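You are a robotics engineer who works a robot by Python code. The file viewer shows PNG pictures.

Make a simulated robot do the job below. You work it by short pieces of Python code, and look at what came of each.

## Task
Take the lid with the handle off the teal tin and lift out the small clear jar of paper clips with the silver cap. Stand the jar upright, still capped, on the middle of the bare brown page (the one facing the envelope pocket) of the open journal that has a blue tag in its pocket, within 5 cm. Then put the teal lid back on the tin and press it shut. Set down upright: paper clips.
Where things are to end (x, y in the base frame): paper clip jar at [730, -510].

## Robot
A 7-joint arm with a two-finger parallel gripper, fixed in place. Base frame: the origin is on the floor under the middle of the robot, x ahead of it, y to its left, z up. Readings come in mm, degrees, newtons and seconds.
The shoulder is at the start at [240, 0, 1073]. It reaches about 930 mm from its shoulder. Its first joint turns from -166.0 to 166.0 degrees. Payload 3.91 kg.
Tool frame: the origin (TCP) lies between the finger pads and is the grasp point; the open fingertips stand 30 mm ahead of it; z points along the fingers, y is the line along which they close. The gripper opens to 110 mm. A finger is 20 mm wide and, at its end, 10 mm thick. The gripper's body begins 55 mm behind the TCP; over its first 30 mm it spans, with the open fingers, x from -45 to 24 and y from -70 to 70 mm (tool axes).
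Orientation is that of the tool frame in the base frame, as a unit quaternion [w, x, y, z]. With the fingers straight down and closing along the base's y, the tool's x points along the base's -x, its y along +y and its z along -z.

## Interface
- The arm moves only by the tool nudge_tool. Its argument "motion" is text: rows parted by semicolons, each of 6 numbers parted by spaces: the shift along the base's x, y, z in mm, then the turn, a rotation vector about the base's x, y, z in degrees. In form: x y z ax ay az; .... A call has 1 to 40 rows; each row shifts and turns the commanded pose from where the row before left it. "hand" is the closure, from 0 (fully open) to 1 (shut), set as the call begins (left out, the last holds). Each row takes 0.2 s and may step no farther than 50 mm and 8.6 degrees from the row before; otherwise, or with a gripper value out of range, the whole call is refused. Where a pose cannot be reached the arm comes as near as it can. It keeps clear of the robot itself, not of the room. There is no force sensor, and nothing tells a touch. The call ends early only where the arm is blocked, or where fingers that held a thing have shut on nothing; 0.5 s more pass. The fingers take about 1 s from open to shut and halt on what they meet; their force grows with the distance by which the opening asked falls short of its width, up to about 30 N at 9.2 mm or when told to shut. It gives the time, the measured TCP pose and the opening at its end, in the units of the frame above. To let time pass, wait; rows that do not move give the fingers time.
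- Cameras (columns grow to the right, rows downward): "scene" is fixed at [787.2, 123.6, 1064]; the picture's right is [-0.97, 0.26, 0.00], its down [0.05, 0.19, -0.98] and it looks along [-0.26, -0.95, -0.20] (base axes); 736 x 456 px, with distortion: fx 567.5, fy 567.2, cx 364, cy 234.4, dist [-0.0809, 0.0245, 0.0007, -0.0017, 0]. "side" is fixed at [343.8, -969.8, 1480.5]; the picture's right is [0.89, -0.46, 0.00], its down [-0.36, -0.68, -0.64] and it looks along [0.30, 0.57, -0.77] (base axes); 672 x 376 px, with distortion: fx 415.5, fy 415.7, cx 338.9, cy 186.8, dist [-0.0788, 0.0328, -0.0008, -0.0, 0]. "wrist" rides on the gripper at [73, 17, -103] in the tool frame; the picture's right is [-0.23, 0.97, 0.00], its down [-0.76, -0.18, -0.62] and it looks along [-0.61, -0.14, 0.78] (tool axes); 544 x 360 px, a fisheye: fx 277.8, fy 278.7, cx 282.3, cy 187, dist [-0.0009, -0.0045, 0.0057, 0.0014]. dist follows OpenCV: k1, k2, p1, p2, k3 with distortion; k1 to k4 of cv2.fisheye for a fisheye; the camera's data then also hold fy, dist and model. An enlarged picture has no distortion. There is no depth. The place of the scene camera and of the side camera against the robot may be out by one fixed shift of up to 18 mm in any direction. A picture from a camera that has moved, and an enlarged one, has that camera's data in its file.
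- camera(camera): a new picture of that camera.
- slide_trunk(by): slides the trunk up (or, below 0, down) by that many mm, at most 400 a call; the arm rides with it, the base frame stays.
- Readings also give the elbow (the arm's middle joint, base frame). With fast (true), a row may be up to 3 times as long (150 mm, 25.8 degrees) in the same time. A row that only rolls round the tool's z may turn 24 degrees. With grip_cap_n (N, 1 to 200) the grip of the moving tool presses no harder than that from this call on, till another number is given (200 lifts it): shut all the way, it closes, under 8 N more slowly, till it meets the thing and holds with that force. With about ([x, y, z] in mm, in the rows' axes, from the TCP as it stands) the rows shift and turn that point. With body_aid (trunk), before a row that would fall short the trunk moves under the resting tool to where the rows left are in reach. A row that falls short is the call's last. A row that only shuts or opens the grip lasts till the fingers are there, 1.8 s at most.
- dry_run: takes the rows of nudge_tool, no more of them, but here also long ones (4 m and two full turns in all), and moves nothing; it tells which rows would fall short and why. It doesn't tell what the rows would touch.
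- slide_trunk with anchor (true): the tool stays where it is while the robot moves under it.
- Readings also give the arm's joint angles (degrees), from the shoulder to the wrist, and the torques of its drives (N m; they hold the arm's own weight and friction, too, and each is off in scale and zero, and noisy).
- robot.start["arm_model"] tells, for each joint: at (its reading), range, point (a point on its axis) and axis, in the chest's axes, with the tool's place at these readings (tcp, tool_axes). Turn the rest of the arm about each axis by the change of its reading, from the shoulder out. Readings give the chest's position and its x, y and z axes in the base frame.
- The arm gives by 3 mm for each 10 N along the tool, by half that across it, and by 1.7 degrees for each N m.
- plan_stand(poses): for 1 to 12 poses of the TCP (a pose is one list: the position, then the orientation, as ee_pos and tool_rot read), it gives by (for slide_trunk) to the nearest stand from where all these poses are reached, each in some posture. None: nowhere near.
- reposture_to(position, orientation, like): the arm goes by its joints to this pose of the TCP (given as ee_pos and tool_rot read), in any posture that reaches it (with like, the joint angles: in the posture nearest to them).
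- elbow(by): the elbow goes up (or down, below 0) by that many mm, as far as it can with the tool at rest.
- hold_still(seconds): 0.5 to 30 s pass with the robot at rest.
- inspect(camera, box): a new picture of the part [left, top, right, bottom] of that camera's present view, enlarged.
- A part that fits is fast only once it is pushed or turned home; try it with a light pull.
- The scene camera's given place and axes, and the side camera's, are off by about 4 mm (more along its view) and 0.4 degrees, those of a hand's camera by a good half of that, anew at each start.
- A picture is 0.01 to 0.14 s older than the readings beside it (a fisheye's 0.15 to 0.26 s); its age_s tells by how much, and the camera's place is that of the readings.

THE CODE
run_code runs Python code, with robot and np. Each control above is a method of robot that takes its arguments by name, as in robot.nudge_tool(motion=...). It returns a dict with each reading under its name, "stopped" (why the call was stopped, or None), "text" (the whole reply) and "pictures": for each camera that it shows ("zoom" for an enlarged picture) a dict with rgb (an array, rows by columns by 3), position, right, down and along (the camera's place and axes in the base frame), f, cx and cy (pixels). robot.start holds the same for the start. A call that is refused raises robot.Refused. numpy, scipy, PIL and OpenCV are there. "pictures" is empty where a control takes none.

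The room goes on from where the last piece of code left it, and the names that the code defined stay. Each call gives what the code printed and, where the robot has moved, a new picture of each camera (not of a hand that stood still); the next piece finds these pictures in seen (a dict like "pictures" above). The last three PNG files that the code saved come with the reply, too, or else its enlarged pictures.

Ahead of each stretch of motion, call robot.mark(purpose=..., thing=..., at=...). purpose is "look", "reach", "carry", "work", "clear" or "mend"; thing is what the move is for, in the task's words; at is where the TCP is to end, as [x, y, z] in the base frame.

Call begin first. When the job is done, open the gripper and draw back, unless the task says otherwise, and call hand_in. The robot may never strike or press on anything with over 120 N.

Request:
begin()

```text
The code runs in /workdir/runs/start0.
time: 0.0
ee_pos: [529.8, -405.3, 1121.5]
tool_rot: [0.001, 0.0, 1.0, 0.0]
opening: 109.8
joint angles: [7.3, 105.3, 67.0, 90.2, 73.3, 112.0, 76.0]
joint torques: [-1.0, 15.56, -6.99, -2.31, 0.15, 0.11, -0.02]
elbow: [577.4, -74.6, 1183.9]
trunk travel left (down, up): [-588.0, 94.0]
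chest position: [140.6, 0.5, 1072.2]
chest axes: [[1.0, 0.0, 0.0], [0.0, 1.0, 0.0], [0.0, 0.0, 1.0]]
at 0 s; pictures: scene, wrist, side
```

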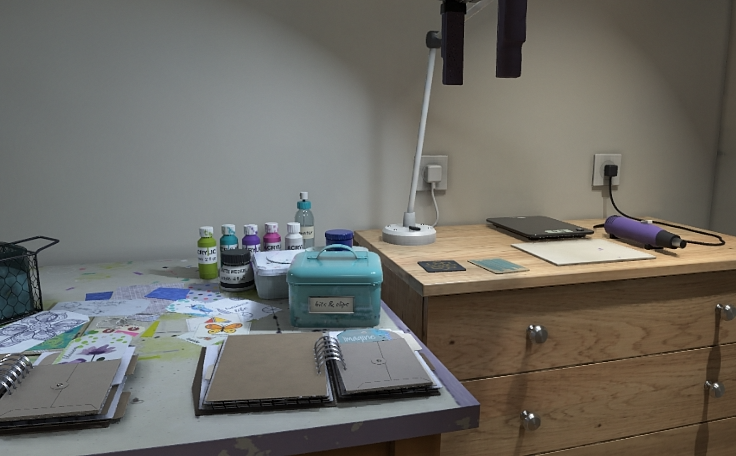

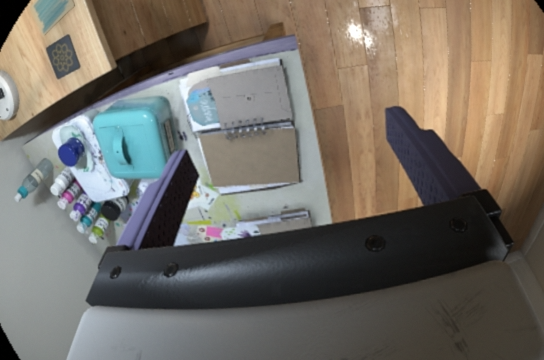

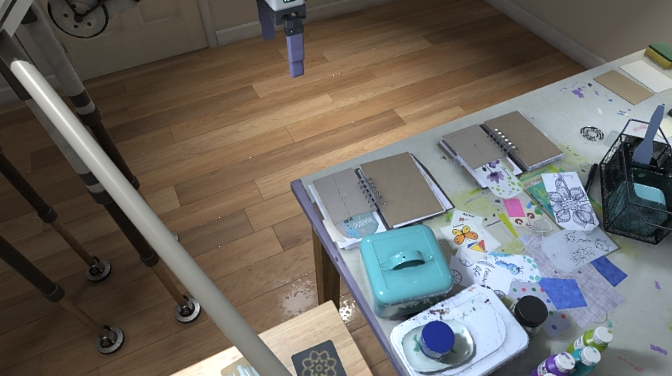

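```python
import numpy as np, cv2
from PIL import Image
print(robot.start.keys())
print(robot.start['arm_model'])
for k,v in robot.start['pictures'].items():
    print(k,{a:b for a,b in v.items() if a!='rgb'})
a=robot.inspect(camera='scene',box=[260,225,410,345])
b=robot.inspect(camera='side',box=[340,205,480,335])
c=robot.inspect(camera='wrist',box=[70,70,210,200])
for r in (a,b,c):
    print(r['text'], {x:y for x,y in r['pictures']['zoom'].items() if x!='rgb'}, r['pictures']['zoom']['rgb'].shape)
```

```text
dict_keys(['stopped', 'text', 'time', 'ee_pos', 'tool_rot', 'opening', 'joint angles', 'joint torques', 'elbow', 'trunk travel left (down, up)', 'chest position', 'chest axes', 'pictures', 'arm_model'])
{'at': [7.34, 105.34, 67.03, 90.24, 73.3, 112.01, 76.04], 'range': [[-164.0, 164.0], [-66.0, 124.0], [-147.0, 147.0], [2.0, 147.0], [-164.0, 164.0], [-115.0, 115.0], [-172.0, 172.0]], 'point': [[100.0, 0.0, 100.0], [100.0, 0.0, 0.0], [203.3, -13.3, 28.6], [436.6, -76.1, 108.5], [444.5, -184.2, 161.1], [389.6, -404.4, 253.0], [389.6, -404.4, 183.0]], 'axis': [[0.0, 0.0, -1.0], [-0.1277, -0.9918, 0.0], [0.9565, -0.1232, 0.2645], [0.1917, -0.4182, -0.8879], [-0.224, -0.8994, 0.3753], [0.9703, -0.2418, -0.0002], [-0.0004, -0.0004, -1.0]], 'slides': [False, False, False, False, False, False, False], 'tcp': [389.6, -404.5, 48.0], 'tool_axes': [[-1.0, 0.0006, 0.0004], [0.0006, 1.0, -0.0004], [-0.0004, -0.0004, -1.0]]}
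scene {'position': array([ 787.2,  123.6, 1064. ]), 'right': array([-0.9654,  0.2608,  0.    ]), 'down': array([ 0.0517,  0.1913, -0.9802]), 'along': array([-0.2557, -0.9462, -0.1981]), 'f': 567.5, 'cx': 364.0, 'cy': 234.4, 'fy': 567.2, 'dist': array([-0.0809,  0.0245,  0.0007, -0.0017,  0.    ]), 'model': 'radial', 'age_s': 0.046}
wrist {'position': array([ 456.3, -386.4, 1222.8]), 'right': array([ 2.265e-01,  9.740e-01, -6.000e-04]), 'down': array([ 0.763 , -0.1771,  0.6216]), 'along': array([ 0.6053, -0.1412, -0.7833]), 'f': 277.8, 'cx': 282.3, 'cy': 187.0, 'fy': 278.7, 'dist': array([-0.0009, -0.0045,  0.0057,  0.0014]), 'model': 'fisheye', 'age_s': 0.245}
side {'position': array([ 343.8, -969.8, 1480.5]), 'right': array([ 0.886 , -0.4637,  0.    ]), 'down': array([-0.3565, -0.6813, -0.6393]), 'along': array([ 0.2964,  0.5664, -0.7689]), 'f': 415.5, 'cx': 338.9, 'cy': 186.8, 'fy': 415.7, 'dist': array([-0.0788,  0.0328, -0.0008, -0.    ,  0.    ]), 'model': 'radial', 'age_s': 0.015}
3.77 times; it has an f, cx and cy of its own {'position': array([ 787.2,  123.6, 1064. ]), 'right': array([-0.9654,  0.2608,  0.    ]), 'down': array([ 0.0517,  0.1913, -0.9802]), 'along': array([-0.2557, -0.9462, -0.1981]), 'f': 2138.2, 'cx': 477.6, 'cy': 35.5, 'age_s': 0.046} (454, 736, 3)
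2.84 times; it has an f, cx and cy of its own {'position': array([ 343.8, -969.8, 1480.5]), 'right': array([ 0.886 , -0.4637,  0.    ]), 'down': array([-0.3565, -0.6813, -0.6393]), 'along': array([ 0.2964,  0.5664, -0.7689]), 'f': 1181.6, 'cx': 129.9, 'cy': -51.9, 'age_s': 0.015} (378, 672, 3)
2.52 times; it has an f, cx and cy of its own {'position': array([ 456.3, -386.4, 1222.8]), 'right': array([ 2.265e-01,  9.740e-01, -6.000e-04]), 'down': array([ 0.763 , -0.1771,  0.6216]), 'along': array([ 0.6053, -0.1412, -0.7833]), 'f': 700.4, 'cx': 730.6, 'cy': 452.0, 'age_s': 0.245} (544, 544, 3)
at 0 s; pictures: 002_zoom.png, 003_zoom.png, 004_zoom.png
```

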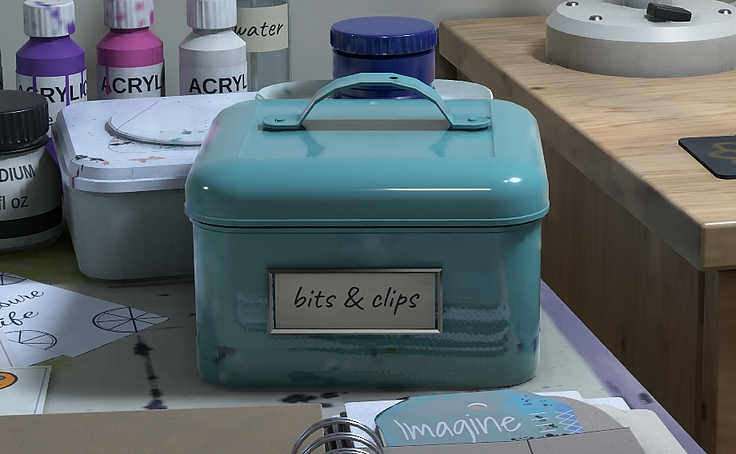

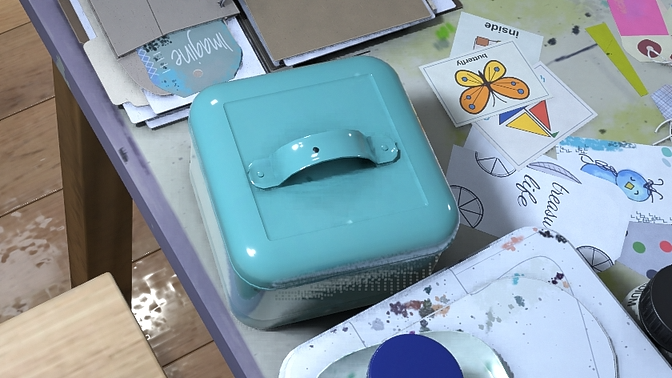

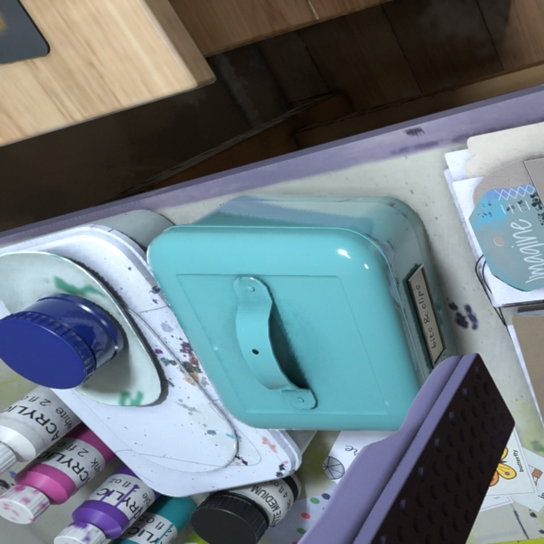

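```python
from scipy.spatial.transform import Rotation as R
from scipy.optimize import least_squares
def ray(p,u,v):
    f=p['f'];fy=p.get('fy',f)
    if 'dist' in p and p['dist'] is not None:
        K=np.array([[f,0,p['cx']],[0,fy,p['cy']],[0,0,1.]])
        pt=np.array([[[u,v]]],float)
        if p.get('model')=='fisheye': n=cv2.fisheye.undistortPoints(pt,K,np.array(p['dist'],float))[0,0]
        else: n=cv2.undistortPoints(pt,K,np.array(p['dist'],float))[0,0]
    else: n=((u-p['cx'])/f,(v-p['cy'])/fy)
    d=n[0]*np.array(p['right'])+n[1]*np.array(p['down'])+np.array(p['along'])
    return np.array(p['position'],float), d/np.linalg.norm(d)
def proj(p,X):
    X=np.atleast_2d(np.array(X,float))-p['position']
    c=np.stack([X@p['right'],X@p['down'],X@p['along']],1)
    f=p['f'];fy=p.get('fy',f)
    K=np.array([[f,0,p['cx']],[0,fy,p['cy']],[0,0,1.]])
    if 'dist' in p and p['dist'] is not None:
        if p.get('model')=='fisheye': o=cv2.fisheye.projectPoints(c[None],np.zeros(3),np.zeros(3),K,np.array(p['dist'],float))[0]
        else: o=cv2.projectPoints(c,np.zeros(3),np.zeros(3),K,np.array(p['dist'],float))[0]
        return o.reshape(-1,2)
    return np.stack([f*c[:,0]/c[:,2]+p['cx'],fy*c[:,1]/c[:,2]+p['cy']],1)
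def tri(*obs):
    A=np.zeros((3,3));b=np.zeros(3);rs=[ray(*o) for o in obs]
    for o,d in rs:
        M=np.eye(3)-np.outer(d,d);A+=M;b+=M@o
    X=np.linalg.solve(A,b)
    return X.round(1),[round(float(np.linalg.norm(np.cross(X-o,d))),1) for o,d in rs]
def onz(p,u,v,z):
    o,d=ray(p,u,v);return (o+d*(z-o[2])/d[2]).round(1)
def Z(cam,box): return robot.inspect(camera=cam,box=box)['pictures']['zoom']
A0,B0,C0=[r['pictures']['zoom'] for r in (a,b,c)]
S0=robot.start['pictures']
print(tri((A0,394,77),(B0,315.5,150),(C0,255,352)))
print(tri((A0,394,77),(B0,315.5,150)),tri((A0,394,77),(C0,255,352)),tri((B0,315.5,150),(C0,255,352)))
A1=Z('scene',[300,235,380,275]);B1=Z('side',[372,240,442,282]);C1=Z('wrist',[95,120,155,180])
```

```text
(array([ 599.1, -706.1,  871.6]), [3.4, 4.9, 5.9])
(array([ 599.8, -709.4,  874.9]), [2.3, 2.3]) (array([ 596.7, -700.2,  874.1]), [3.4, 3.4]) (array([ 601.3, -706.4,  865.8]), [4.4, 4.4])
at 0 s; pictures: 005_zoom.png, 006_zoom.png, 007_zoom.png
```

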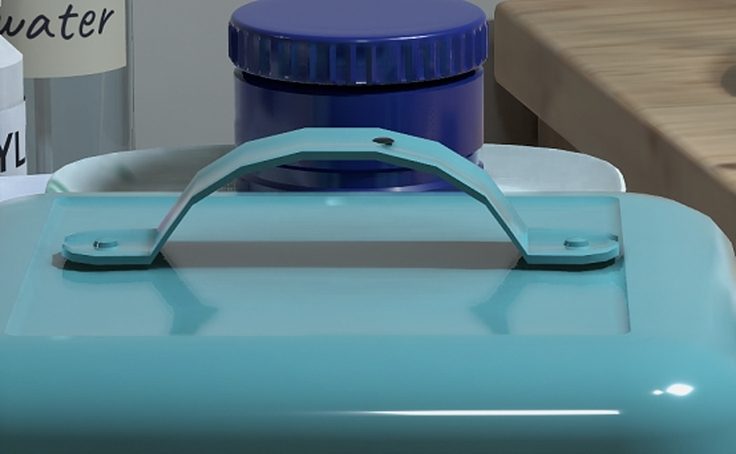

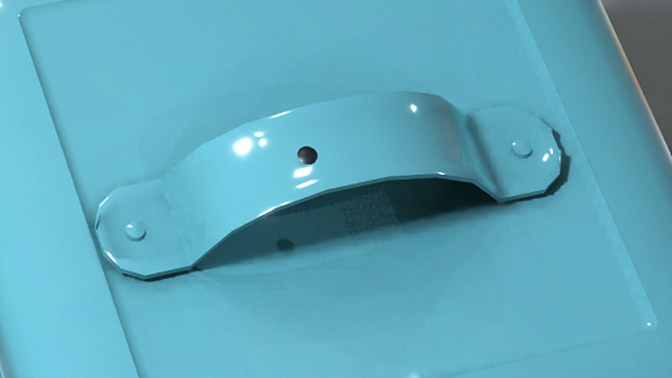

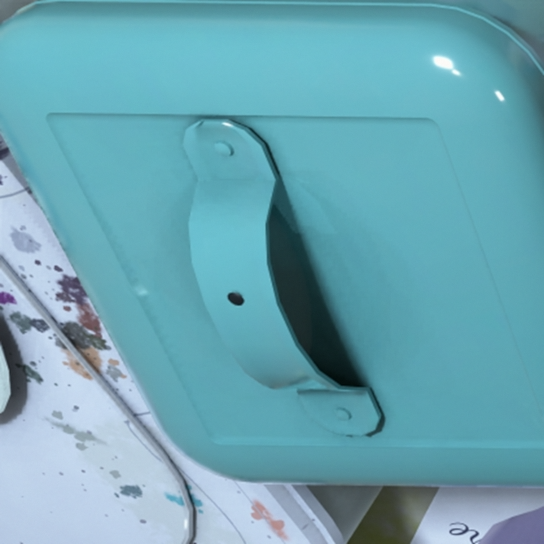

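```python
print('dot',tri((A1,383,141),(B1,307,155),(C1,235.5,298.5)))
print('riv -x',tri((A1,576,242),(B1,135,231),(C1,223,149)),tri((A1,576,242),(B1,135,231)))
print('riv +x',tri((A1,105,243),(B1,521,148),(C1,343,414)),tri((A1,105,243),(B1,521,148)))
A2=Z('scene',[420,0,550,95]);B2=Z('side',[240,0,340,90]);C2=Z('wrist',[170,40,330,200])
tcp=np.array([529.8,-405.3,1121.5])
for sy in (-1,1):
    P=[tcp+[dx,sy*dy,-30] for dx in(-10,10) for dy in (55,65)]
    print(sy,proj(A2,P).round(1).tolist(),proj(B2,P).round(1).tolist())
```

```text
dot (array([ 599.2, -706. ,  871.3]), [3.3, 5.0, 6.1])
riv -x (array([ 568.5, -697.1,  854.3]), [3.1, 4.9, 5.5]) (array([ 569.3, -700.1,  857.3]), [2.5, 2.5])
riv +x (array([ 644.4, -716.6,  853.8]), [3.5, 5.0, 6.6]) (array([ 645.3, -719.7,  857.4]), [2.0, 2.0])
-1 [[249.9, 453.3], [232.4, 455.1], [171.9, 452.3], [155.5, 454.1]] [[326.4, 346.9], [336.8, 361.3], [374.7, 332.2], [385.5, 346.3]]
1 [[485.2, 429.3], [511.4, 426.7], [393.6, 427.9], [418.3, 425.2]] [[222.5, 204.4], [214.0, 192.7], [267.4, 192.2], [258.6, 180.6]]
at 0 s; pictures: 008_zoom.png, 009_zoom.png, 010_zoom.png
```

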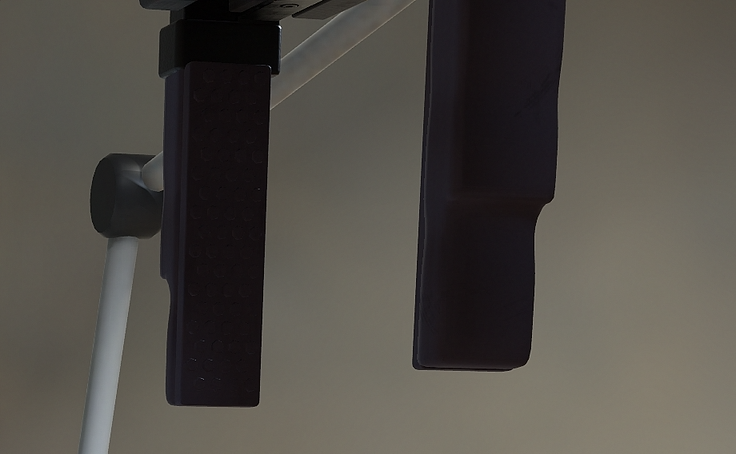

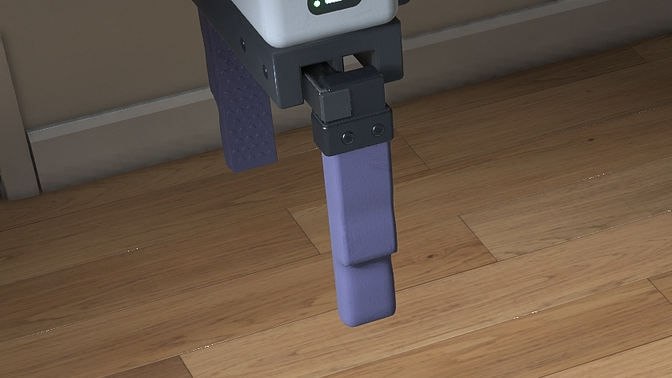

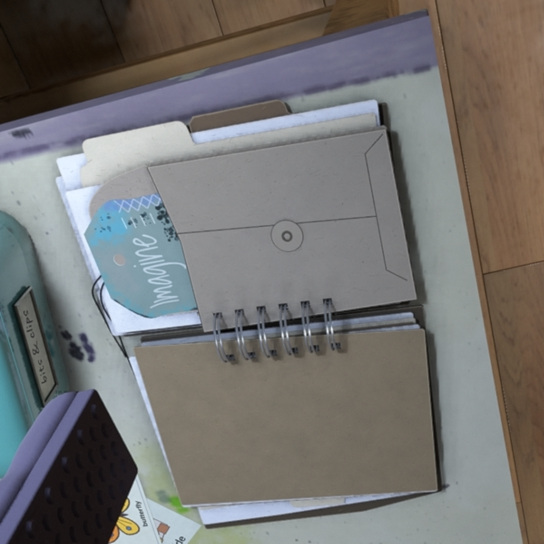

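```python
A3=Z('scene',[180,290,490,450]);B3=Z('side',[280,135,470,260]);B4=Z('side',[420,90,672,376])
```

```text
at 0 s; pictures: 011_zoom.png, 012_zoom.png, 013_zoom.png
```

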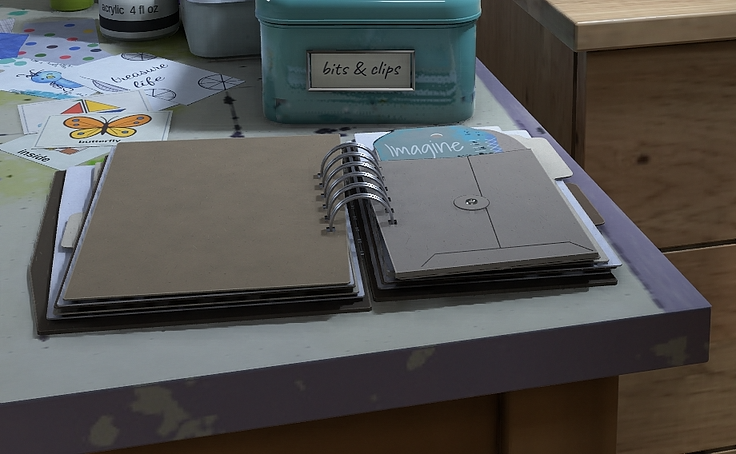

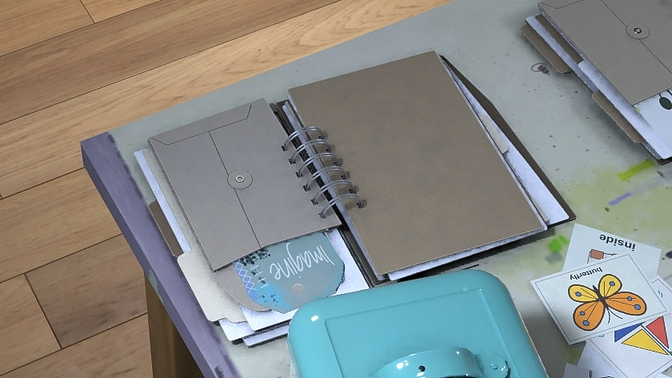

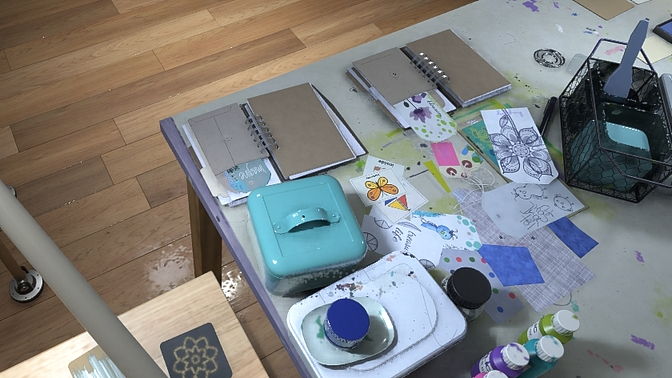

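```python
for p in (A0,A1,A2,A3,S0['scene']): p['cam']='scene'
for p in (B0,B1,B2,B3,B4,S0['side']): p['cam']='side'
for p in (C0,C1,C2,S0['wrist']): p['cam']='wrist'
def corr(p,th=None):
    th=TH if th is None else th
    q=dict(p);M=np.stack([p['right'],p['down'],p['along']],1)
    c=p['cam'];i={'scene':3,'side':9,'wrist':15}[c]
    q['position']=np.array(p['position'])+M@th[i:i+3]+(th[:3] if c!='wrist' else 0)
    M2=M@R.from_rotvec(np.radians(th[i+3:i+6])).as_matrix()
    q['right'],q['down'],q['along']=M2.T
    return q
pts={'dot':[(A1,383,141),(B1,307,155),(C1,235.5,298.5)],
'rivm':[(A1,576,242),(B1,135,231),(C1,223,149)],
'rivp':[(A1,105,243),(B1,521,148),(C1,343,414)],
'button':[(A3,471.5,201.5),(B3,239.5,179),(C2,287,236)],
'pg_front_out':[(A3,62,299),(B3,433,51),(C2,437,490)],
'pg_front_in':[(A3,351,283),(B3,288,89),(C2,425,329)],
'pg_back_out':[(A3,118,142),(B3,545,227),(C2,183,505)],
'pg_back_in':[(A3,339,133),(B3,377,275),(C2,136,348)],
'taghole':[(A3,436,135),(B3,297,288),(C2,119,260)],
'tabcorner':[(A3,711,307),(B3,80,142),(C2,428,10)],
'rec_bm':[(A1,619,197),(B0,270,241),(C1,48,114)],
'rec_fm':[(A1,630,333),(B1,20,10),(C1,436,119)],
}
known=[(A2,259,406,tcp+[-10,-55,-30]),(A2,180,405,tcp+[10,-55,-30]),(A2,528,368,tcp+[-10,65,-30]),(A2,423,367,tcp+[10,65,-30]),
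(B2,347,328,tcp+[-10,-65,-30]),(B2,396,314,tcp+[10,-65,-30]),(B2,231,172,tcp+[-10,55,-30]),(B2,278,162,tcp+[10,55,-30])]
sig=np.array([10]*3+[2.5,2.5,4,.25,.25,.25]*2+[1.5,1.5,2,.15,.15,.15])
def bundle(pts,known):
    names=list(pts);X0=np.array([tri(*pts[n])[0] for n in names])
    def ang(p,u,v,X,th):
        q=corr(p,th);base={'scene':567,'side':415,'wrist':278}[p['cam']]
        return (proj(q,X)[0]-[u,v])/p['f']*base
    def res(x):
        th=x[:21];X=x[21:].reshape(-1,3);r=[th/sig]
        for n,Xi in zip(names,X):
            for p,u,v in pts[n]: r.append(ang(p,u,v,Xi,th)/0.4)
        for p,u,v,Xk in known: r.append(ang(p,u,v,Xk,th)/0.9)
        return np.concatenate(r)
    s=least_squares(res,np.r_[np.zeros(21),X0.ravel()],loss='soft_l1')
    th=s.x[:21];X=dict(zip(names,s.x[21:].reshape(-1,3)))
    print(th.round(2),s.cost)
    for n in names: print(n,X[n].round(1),[np.linalg.norm(ang(p,u,v,X[n],th)).round(2) for p,u,v in pts[n]])
    print([np.linalg.norm(ang(p,u,v,Xk,th)).round(2) for p,u,v,Xk in known])
    return th,X
TH,XX=bundle(pts,known)
```

```text
[-3.670e+00 -2.710e+00 -1.065e+01 -4.300e-01  3.000e-02  0.000e+00
 -7.000e-02 -2.200e-01 -4.000e-01 -5.400e-01  5.500e-01  2.700e-01
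  1.000e-02 -1.400e-01 -2.300e-01 -6.900e-01  6.200e-01  9.600e-01
 -7.000e-02 -2.600e-01  4.000e-02] 15.16977190788375
dot [ 598.1 -710.6  862.3] [np.float64(0.18), np.float64(0.13), np.float64(0.12)]
rivm [ 567.1 -702.   845.3] [np.float64(0.07), np.float64(0.06), np.float64(0.08)]
rivp [ 643.4 -720.8  844.8] [np.float64(0.22), np.float64(0.19), np.float64(0.12)]
button [ 604.8 -481.6  772.8] [np.float64(0.17), np.float64(0.05), np.float64(0.2)]
pg_front_out [ 803.9 -434.8  769. ] [np.float64(0.23), np.float64(0.77), np.float64(0.07)]
pg_front_in [ 679.6 -417.8  769.6] [np.float64(0.3), np.float64(0.31), np.float64(0.28)]
pg_back_out [ 775.6 -615.   769.5] [np.float64(0.11), np.float64(0.23), np.float64(0.25)]
pg_back_in [ 651.1 -595.2  770.6] [np.float64(0.23), np.float64(0.79), np.float64(0.36)]
taghole [ 596.9 -580.7  770.1] [np.float64(0.06), np.float64(0.24), np.float64(0.15)]
tabcorner [ 519.6 -382.8  755. ] [np.float64(0.14), np.float64(0.79), np.float64(0.95)]
rec_bm [ 550.  -739.8  843. ] [np.float64(0.42), np.float64(0.32), np.float64(0.19)]
rec_fm [ 572.7 -648.1  843.5] [np.float64(0.17), np.float64(0.29), np.float64(0.04)]
[np.float64(0.14), np.float64(0.34), np.float64(1.11), np.float64(1.25), np.float64(0.29), np.float64(0.2), np.float64(0.57), np.float64(0.09)]
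at 0 s; pictures: none, as the robot has not moved
```

```python
LC=np.array([605.2,-711.4]);yaw=np.radians(-13.85)
U=np.array([np.cos(yaw),np.sin(yaw),0]);V=np.array([-np.sin(yaw),np.cos(yaw),0])
def L(u,v,z): return np.r_[LC,0]+U*u+V*v+[0,0,z]
def toL(X): d=np.array(X)-np.r_[LC,0];return np.array([d@U,d@V,d[2]]).round(1)
def rrect(a,b,r,n=8):
    o=[]
    for k,(sx,sy) in enumerate([(1,1),(-1,1),(-1,-1),(1,-1)]):
        for t in np.linspace(k*np.pi/2,(k+1)*np.pi/2,n): o.append((sx*(a-r)+r*np.cos(t),sy*(b-r)+r*np.sin(t)))
    return np.array(o)
def draw(p,curves,name,s=1.5,c=True):
    im=cv2.resize(np.ascontiguousarray(p['rgb']),None,fx=s,fy=s,interpolation=cv2.INTER_CUBIC)
    q=corr(p) if c else p
    cols=[(255,0,0),(255,255,0),(255,0,255),(0,255,0),(0,0,255)]
    for i,cv_ in enumerate(curves):
        P=(proj(q,cv_)+.5)*s-.5
        cv2.polylines(im,[(P*16).astype(np.int32)],True,cols[i%5],1,cv2.LINE_AA,4)
    Image.fromarray(im).save(name)
def ortho(p,x0,x1,y0,y1,z,s=2,grid=50):
    xs=np.arange(x0,x1,1/s);ys=np.arange(y1,y0,-1/s)
    G=np.stack(list(np.meshgrid(xs,ys))+[np.full((len(ys),len(xs)),z)],-1)
    P=proj(corr(p),G.reshape(-1,3)).reshape(len(ys),len(xs),2).astype(np.float32)
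    im=cv2.remap(np.ascontiguousarray(p['rgb']),P[...,0],P[...,1],cv2.INTER_CUBIC)
    if grid:
        for x in range(int(np.ceil(x0/grid)*grid),x1,grid):
            for y in range(int(np.ceil(y0/grid)*grid),y1,grid): cv2.drawMarker(im,(int((x-x0)*s),int((y1-y)*s)),(255,0,0),cv2.MARKER_CROSS,6)
            cv2.putText(im,str(x),(int((x-x0)*s)-12,12),0,.4,(255,255,0))
        for y in range(int(np.ceil(y0/grid)*grid),y1,grid): cv2.putText(im,str(y),(0,int((y1-y)*s)+4),0,.4,(255,255,0))
    return im
cs=[[L(u,v,817) for u,v in rrect(69,72,22)],[L(u,v,754) for u,v in rrect(66,69,20)]]
draw(A0,cs,'a.png');draw(B0,cs,'b.png')
Image.fromarray(ortho(B4,430,1130,-1000,-350,754,1.5)).save('c.png')
```

```text
at 0 s; pictures: a.png, b.png, c.png
```

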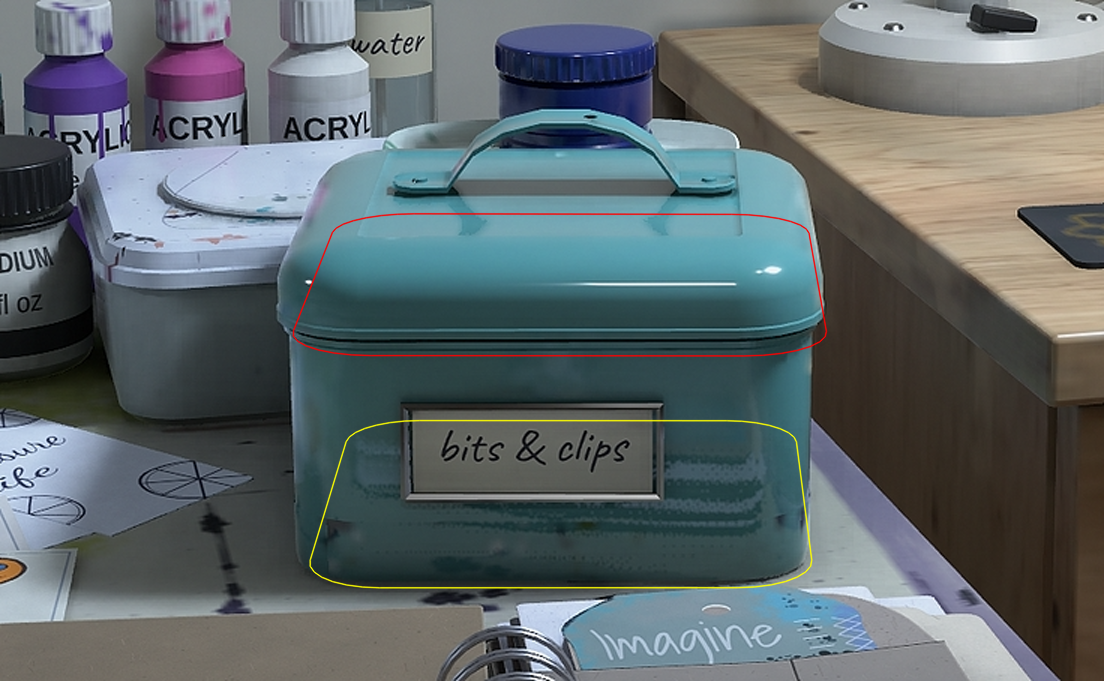

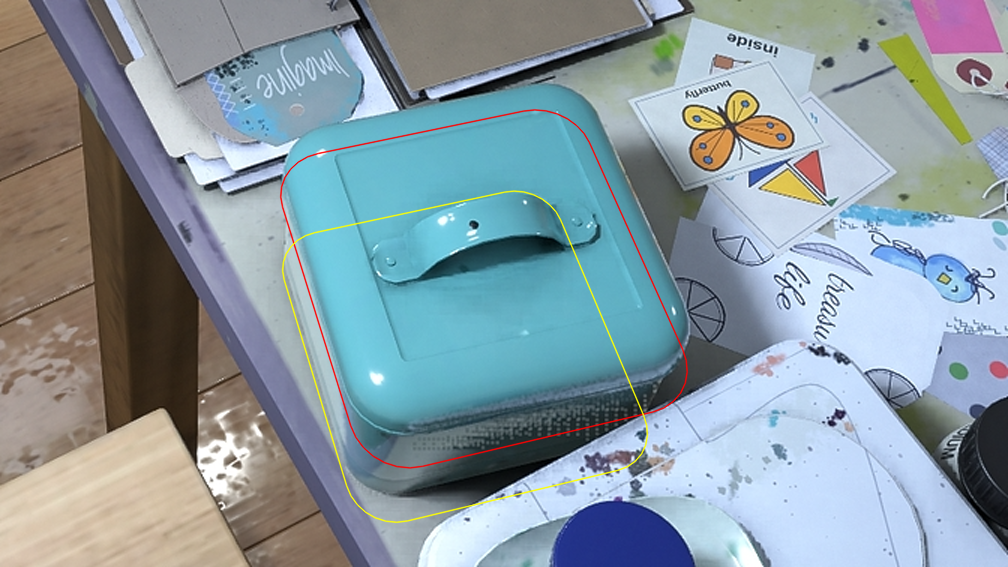

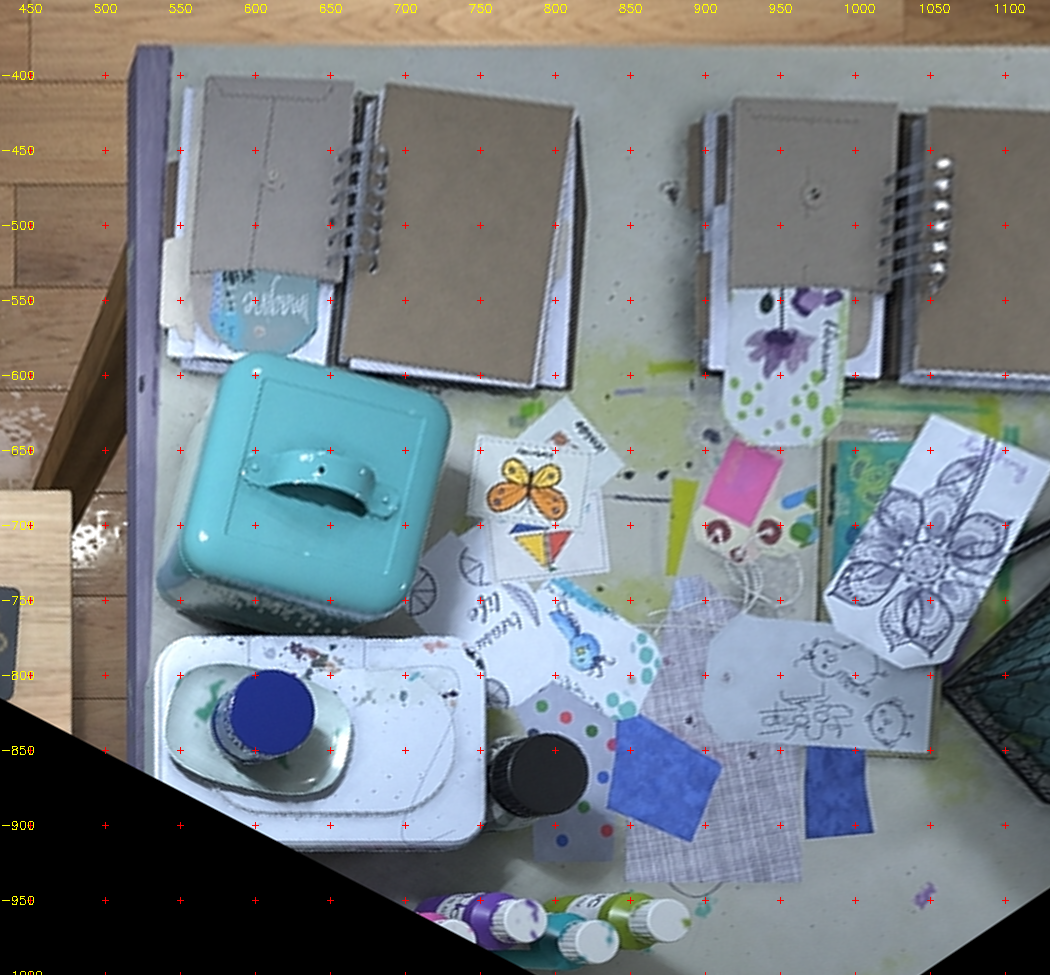

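```python
A5=Z('scene',[345,190,700,320]);A5['cam']='scene'
B5=Z('side',[0,0,400,376]);B5['cam']='side'
C5=Z('wrist',[0,0,140,140]);C5['cam']='wrist'
```

```text
at 0 s; pictures: 014_zoom.png, 015_zoom.png, 016_zoom.png
```

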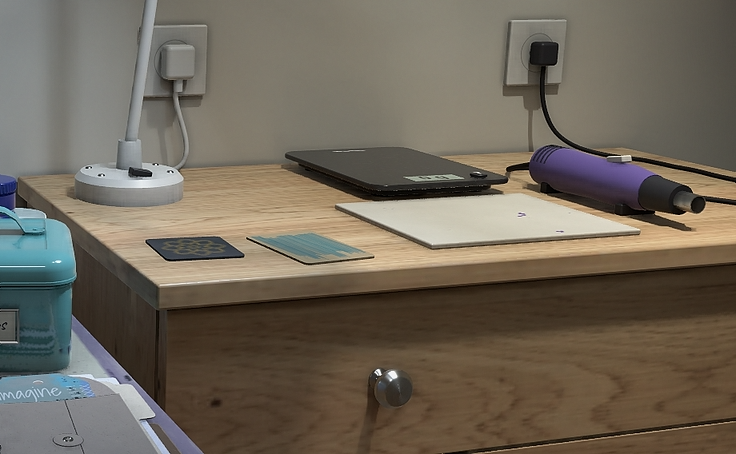

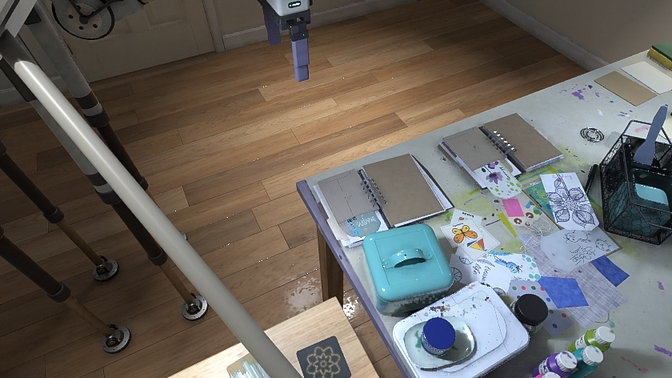

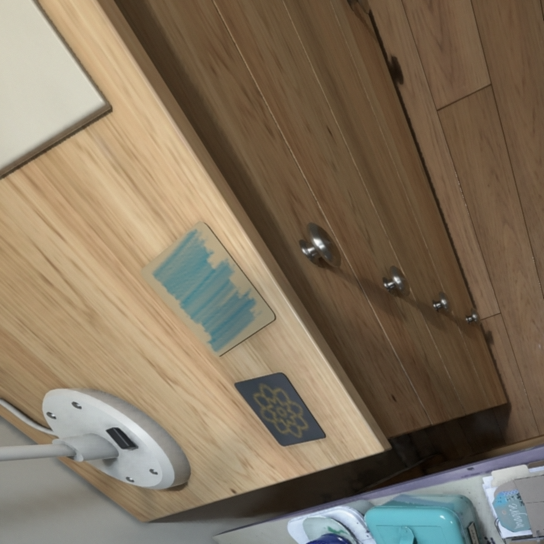

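```python
def T(*obs): return tri(*[(corr(p),u,v) for p,u,v in obs])
print('dresser corner',T((A5,160,286),(B5,335,297),(C5,386,449)))
print('stencil',T((A5,194,247),(B5,323,361),(C5,280,408)))
zd=T((A5,194,247),(B5,323,361),(C5,280,408))[0][2]
for n,uv in dict(teal=(310,247),m1=(432,246),m2=(640,231),m3=(336,205),m4=(520,194),lamp=(130,195),back=(20,178)).items(): print(n,onz(corr(A5),*uv,zd))
print('lampfoot',T((A5,129,142),(C5,80,449)))
# lamp upper arm: intersect planes
def plane(p,a,b):
    o,d1=ray(corr(p),*a);_,d2=ray(corr(p),*b);n=np.cross(d1,d2);return o,n/np.linalg.norm(n)
o,n=plane(A2,(150,175),(400,0))
for uv in [(280,370),(150,215),(25,68),(0,20)]:
    o2,d=ray(corr(B5),*uv);t=(o-o2)@n/(d@n);print('lamp arm',(o2+t*d).round())
def quat(M): q=R.from_matrix(M).as_quat();return [q[3],q[0],q[1],q[2]]
def rot(q): return R.from_quat([q[1],q[2],q[3],q[0]]).as_matrix()
def ori(head,lean,top=True):
    h=np.radians(head);l=np.radians(lean);u=np.array([np.cos(h),np.sin(h),0]);k=np.array([0,0,1.])
    z=u*np.sin(l)-k*np.cos(l);x=u*np.cos(l)+k*np.sin(l)
    if not top:x=-x
    return np.stack([x,np.cross(z,x),z],1)
for top in (True,False):
  for lean in (0,20,30,35,40,45,50):
    M=ori(-13.85,lean,top);P=L(0,0,855)-M[:,2]*20
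    r=robot.plan_stand(poses=[list(map(float,np.r_[P,quat(M)]))]);print(top,lean,r['text'])
```

```text
dresser corner (array([ 467.9, -693.8,  793.8]), [1.8, 1.5, 1.9])
stencil (array([ 399.5, -786. ,  800. ]), [0.8, 1.9, 2.5])
teal [ 300.7 -761.3  800. ]
m1 [ 193.  -739.1  800. ]
m2 [ -31.9 -742.8  800. ]
m3 [ 191.5 -911.2  800. ]
m4 [ -32.  -915.1  800. ]
lamp [  382.4 -1006.7   800. ]
back [  474.3 -1124.2   800. ]
lampfoot (array([  384.3, -1003.9,   857.1]), [1.7, 1.7])
lamp arm [ 338. -900. 1232.]
lamp arm [ 301. -791. 1270.]
lamp arm [ 257. -669. 1315.]
lamp arm [ 248. -618. 1327.]
True 0 by: None
True 20 by: None
True 30 by: None
True 35 by: None
True 40 by: None
True 45 by: None
True 50 by: None
False 0 by: None
False 20 by: None
False 30 by: None
False 35 by: None
False 40 by: None
False 45 by: None
False 50 by: None
at 0 s; pictures: scene, wrist, side
```

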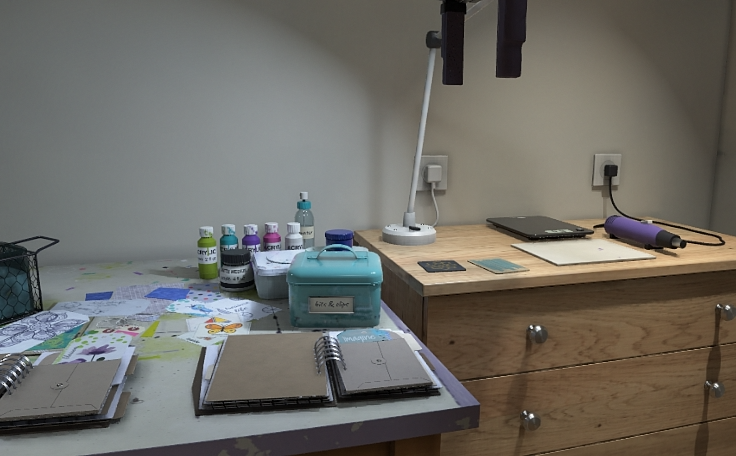

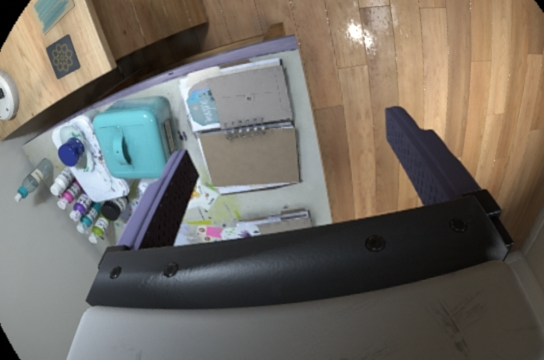

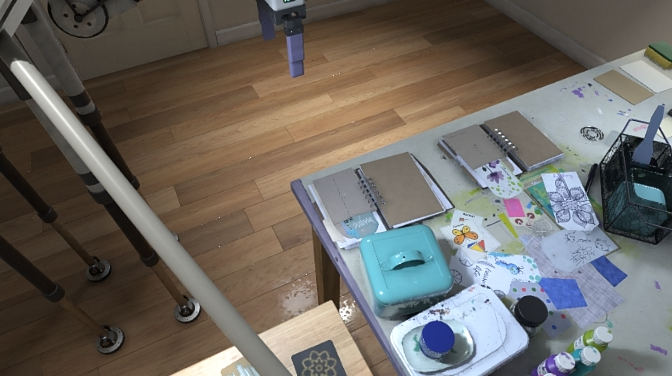

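```python
AM=robot.start['arm_model'];Q0=np.array(AM['at']);RNG=np.array(AM['range']);PT=np.array(AM['point']);AX=np.array(AM['axis']);AX/=np.linalg.norm(AX,axis=1)[:,None]
CH0=np.array(robot.start['chest position'])
def fk(q,ch=CH0,all=False):
    Rm=np.eye(3);t=np.zeros(3);ps=[]
    for i in range(7):
        ps.append(Rm@PT[i]+t+ch)
        Ri=R.from_rotvec(AX[i]*np.radians(q[i]-Q0[i])).as_matrix()
        t=Rm@(PT[i]-Ri@PT[i])+t;Rm=Rm@Ri
    P=Rm@np.array(AM['tcp'])+t+ch;M=Rm@np.array(AM['tool_axes']).T
    return (P,M,np.array(ps)) if all else (P,M)
for j4 in (2,5,10,15,20,25,30,40):
    q=Q0.copy();q[3]=j4;ps=fk(q,all=True)[2];print(j4,np.linalg.norm(ps[5]-ps[1]).round(1))
SH=CH0+[100,0,0]
def ps_(P,M): return robot.plan_stand(poses=[list(map(float,np.r_[P,quat(M)]))])['text']
for head,lean in [(-13.85,45),(-13.85,55),(-13.85,60),(-13.85,70),(-13.85,80),(-63,20),(-63,25),(-63,30),(-63,35),(-63,45),(-103.85,25),(-103.85,30),(-103.85,35),(-103.85,45),(-103.85,60)]:
    M=ori(head,lean,True);P=L(0,0,855)-M[:,2]*20;W=P-205*M[:,2]
    print(head,lean,np.linalg.norm((W-SH)[:2]).round(),ps_(P,M))
def row(P0,M0,P1,M1): return ' '.join('%.3f'%x for x in np.r_[np.array(P1)-P0,np.degrees(R.from_matrix(M1@M0.T).as_rotvec())])
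P0=np.array(robot.start['ee_pos']);M0=rot(robot.start['tool_rot'])
for top in (True,False):
  for lean in (0,45):
    M=ori(-13.85,lean,top);P=L(0,0,855)-M[:,2]*20
    print(top,lean,robot.dry_run(motion=row(P0,M0,P,M))['text'])
```

```text
2 721.2
5 722.5
10 723.5
15 723.1
20 721.4
25 718.3
30 713.8
40 700.8
-13.85 45 706.0 by: None
-13.85 55 693.0 by: None
-13.85 60 688.0 by: None
-13.85 70 680.0 by: -100.0
-13.85 80 676.0 by: -100.0
-63 20 723.0 by: None
-63 25 705.0 by: None
-63 30 687.0 by: None
-63 35 671.0 by: 0.0
-63 45 641.0 by: 0.0
-103.85 25 731.0 by: None
-103.85 30 719.0 by: None
-103.85 35 707.0 by: None
-103.85 45 688.0 by: None
-103.85 60 665.0 by: -100.0
True 0 would fall short: row 1 (row 1: the arm is stretched; short by 101.0 mm and 41.0 degrees; no clear posture reaches the last pose from here; with body_aid the robot looks for a place from which the rows are in reach)
True 45 every row is in reach
False 0 would fall short: row 1 (row 1: the arm is stretched; short by 104.0 mm and 3.0 degrees; no clear posture reaches the last pose from here; with body_aid the robot looks for a place from which the rows are in reach)
False 45 every row is in reach
at 0 s; pictures: scene, wrist, side
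```

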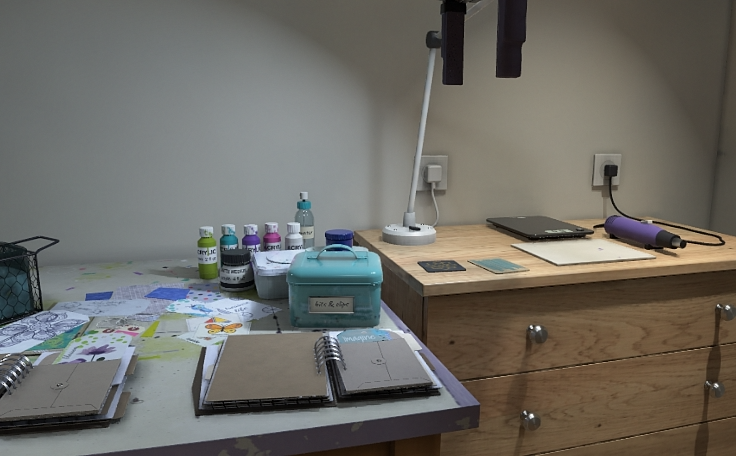

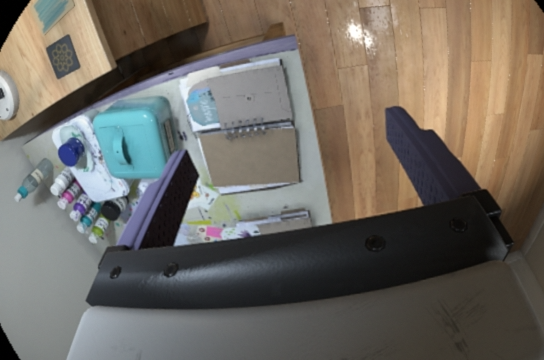

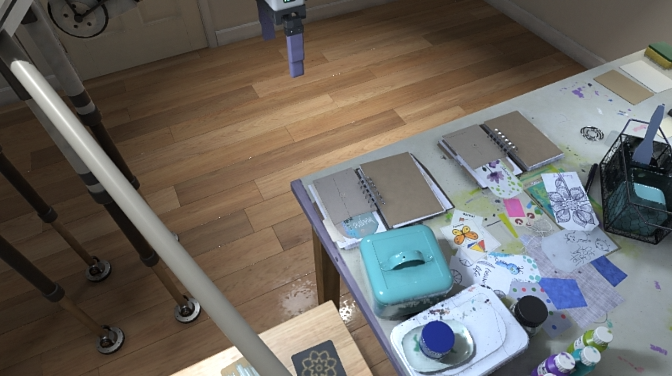

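```python
def Z(cam,box):
    p=robot.inspect(camera=cam,box=box)['pictures']['zoom'];p['cam']=cam;return p
BOXA=[275,238,395,312];BOXB=[352,218,462,320]
REFA=Z('scene',BOXA);REFB=Z('side',BOXB);REFA2=Z('scene',[275,262,395,336])
o1=ortho(C5,100,520,-1100,-660,800,1.5);o2=ortho(A5,100,520,-1100,-660,800,1.5)
Image.fromarray(np.hstack([o1,o2])).save('c.png')
from scipy.interpolate import PchipInterpolator
from scipy.spatial.transform import Slerp
CMD=[P0.copy(),M0.copy()]
def plan(wps,step=35,astep=7,start=None,blend=0.12,nmin=3):
    # wps: list of (P,M); smooth path with eased ends
    W=[tuple(start or CMD)]+list(wps)
    Ps=np.array([w[0] for w in W],float);Rs=R.from_matrix([w[1] for w in W])
    c=[max(np.linalg.norm(Ps[i+1]-Ps[i])/step,np.degrees((Rs[i+1]*Rs[i].inv()).magnitude())/astep,1e-3) for i in range(len(W)-1)]
    s=np.r_[0,np.cumsum(c)]
    fP=PchipInterpolator(s,Ps);fR=Slerp(s,Rs)
    n=max(nmin,int(np.ceil(s[-1]+2)))
    w=np.minimum(1,np.minimum(np.arange(1,n+1),np.arange(n,0,-1))/3.)
    t=np.clip(np.r_[0,np.cumsum(w)]/w.sum()*s[-1],0,s[-1])
    PP=fP(t);MM=fR(t).as_matrix()
    return '; '.join(row(PP[i],MM[i],PP[i+1],MM[i+1]) for i in range(n)),PP,MM
def go(wps,hand=None,step=35,astep=7,nmin=3,**kw):
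    m,PP,MM=plan(wps,step,astep,nmin=nmin)
    if hand is not None: kw['hand']=hand
    r=robot.nudge_tool(motion=m,**kw)
    CMD[0],CMD[1]=PP[-1].copy(),MM[-1].copy()
    rep(r);return r
def rep(r):
    global LAST;LAST=r
    print('t',r['time'],'stop',r['stopped'],'pos',r['ee_pos'],'err',(np.array(r['ee_pos'])-CMD[0]).round(1),np.degrees(R.from_matrix(rot(r['tool_rot'])@CMD[1].T).as_rotvec()).round(2),'open',r['opening'])
    print('  q',r['joint angles'],'tau',r['joint torques'],'chest',r['chest position'])
ML=ori(-13.85,50);PG=L(0,0,860)-ML[:,2]*20
PRE=PG-ML[:,2]*35+[0,0,35]
m,PP,MM=plan([(PRE,ML)],astep=8)
print(PG,PRE,len(PP),robot.dry_run(motion=m+'; '+row(PRE,ML,PG,ML))['text'])
for P,M in list(zip(PP,MM))[::3]: print(P.round(),(P-205*M[:,2]).round(),(P+M@[73,17,-103]).round(),np.linalg.norm(P-205*M[:,2]-SH).round())
```

```text
[ 590.32455448 -707.73247274  872.85575219] [ 564.29252483 -701.31430003  930.35331853] 24 every row is in reach
[ 530. -405. 1122.] [ 529. -405. 1326.] [ 457. -388. 1224.] 559.0
[ 533. -433. 1103.] [ 533. -409. 1307.] [ 458. -423. 1206.] 555.0
[ 538. -476. 1076.] [ 526. -418. 1272.] [ 463. -476. 1179.] 545.0
[ 543. -518. 1049.] [ 508. -435. 1233.] [ 472. -527. 1154.] 536.0
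[ 548. -560. 1021.] [ 483. -465. 1191.] [ 484. -576. 1131.] 538.0
[ 553. -603.  994.] [ 455. -509. 1148.] [ 498. -621. 1108.] 558.0
[ 558. -645.  967.] [ 431. -568. 1108.] [ 512. -662. 1085.] 601.0
[ 563. -687.  939.] [ 415. -638. 1073.] [ 525. -699. 1061.] 662.0
at 0 s; pictures: scene, wrist, side, c.png
```

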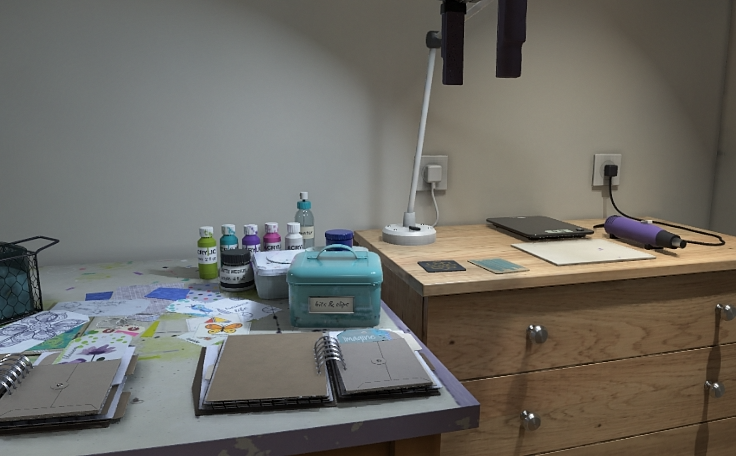

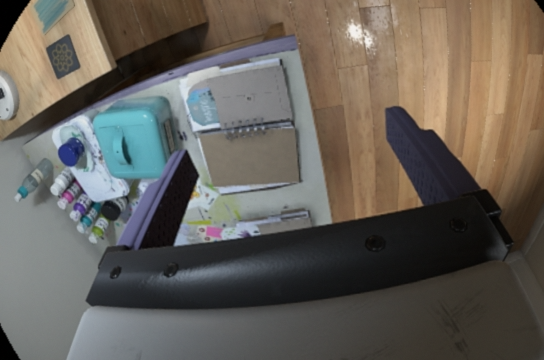

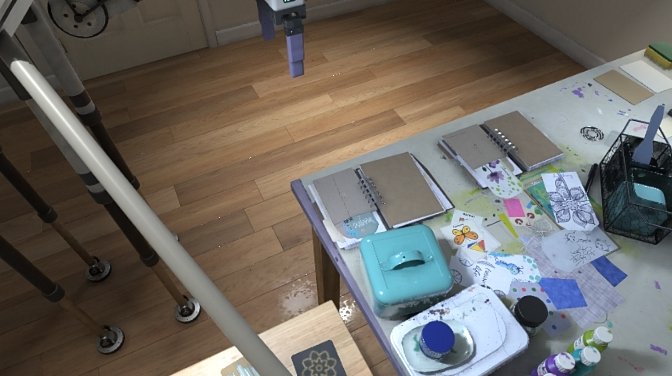

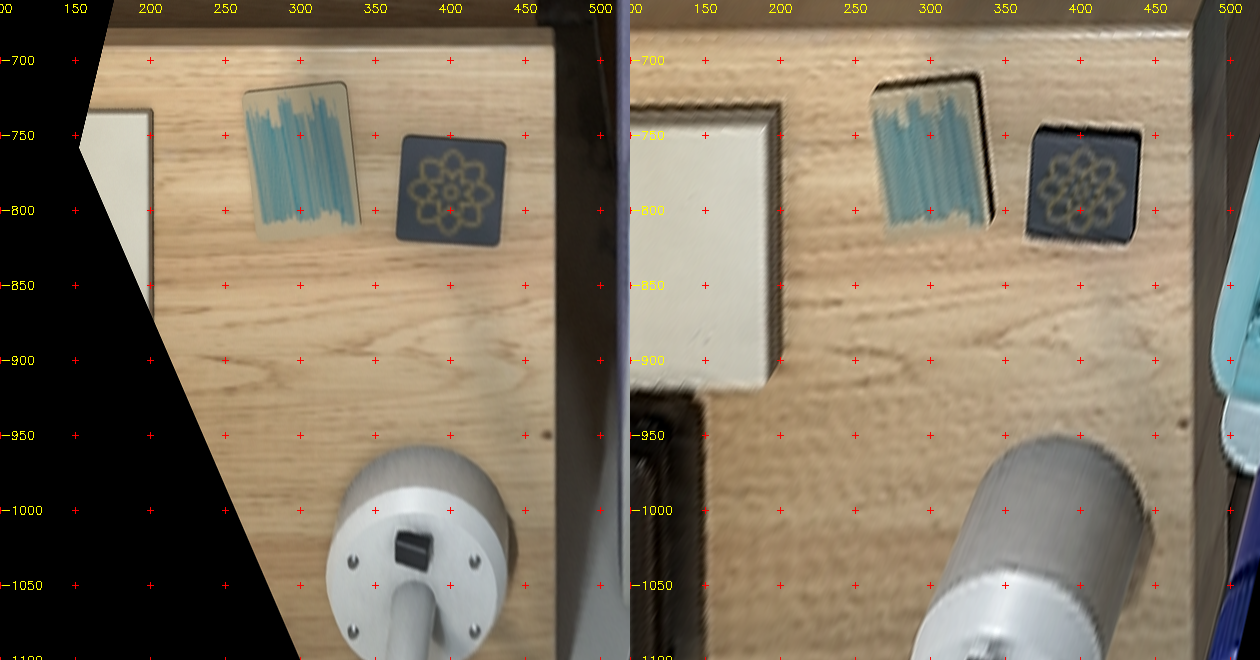

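```python
robot.mark(purpose='reach',thing='handle of the teal lid',at=PG.round().tolist())
r=go([(PRE,ML)],hand=0.55,astep=8)
W1=robot.camera(camera='wrist')['pictures']['wrist'];W1['cam']='wrist'
uv=proj(corr(W1),L(0,0,850))[0];print(uv)
C6=Z('wrist',[int(uv[0]-65),max(0,int(uv[1]-65)),int(uv[0]+65),int(uv[1]+65)])
print(proj(corr(C6),[XX[k] for k in ('dot','rivm','rivp','rec_bm','rec_fm')]))
```

```text
t 5.1 stop None pos [564.0, -701.1, 930.1] err [-0.3  0.2 -0.3] [ 0.13  0.05 -0.28] open 48.8
  q [51.1, 91.3, 95.3, 49.1, 135.7, 85.0, -89.7] tau [-1.41, 23.36, -5.92, -0.82, 0.94, 0.18, 0.01] chest [140.7, 0.5, 1072.6]
[296.262947   142.49640359]
[[269.12662378 302.23329931]
 [302.33932107 487.66647335]
 [240.1056132  122.08152967]
 [524.0182384  489.66872857]
 [ 45.98169533 573.12871649]]
at 5 s; pictures: scene, wrist, side, 059_zoom.png
```

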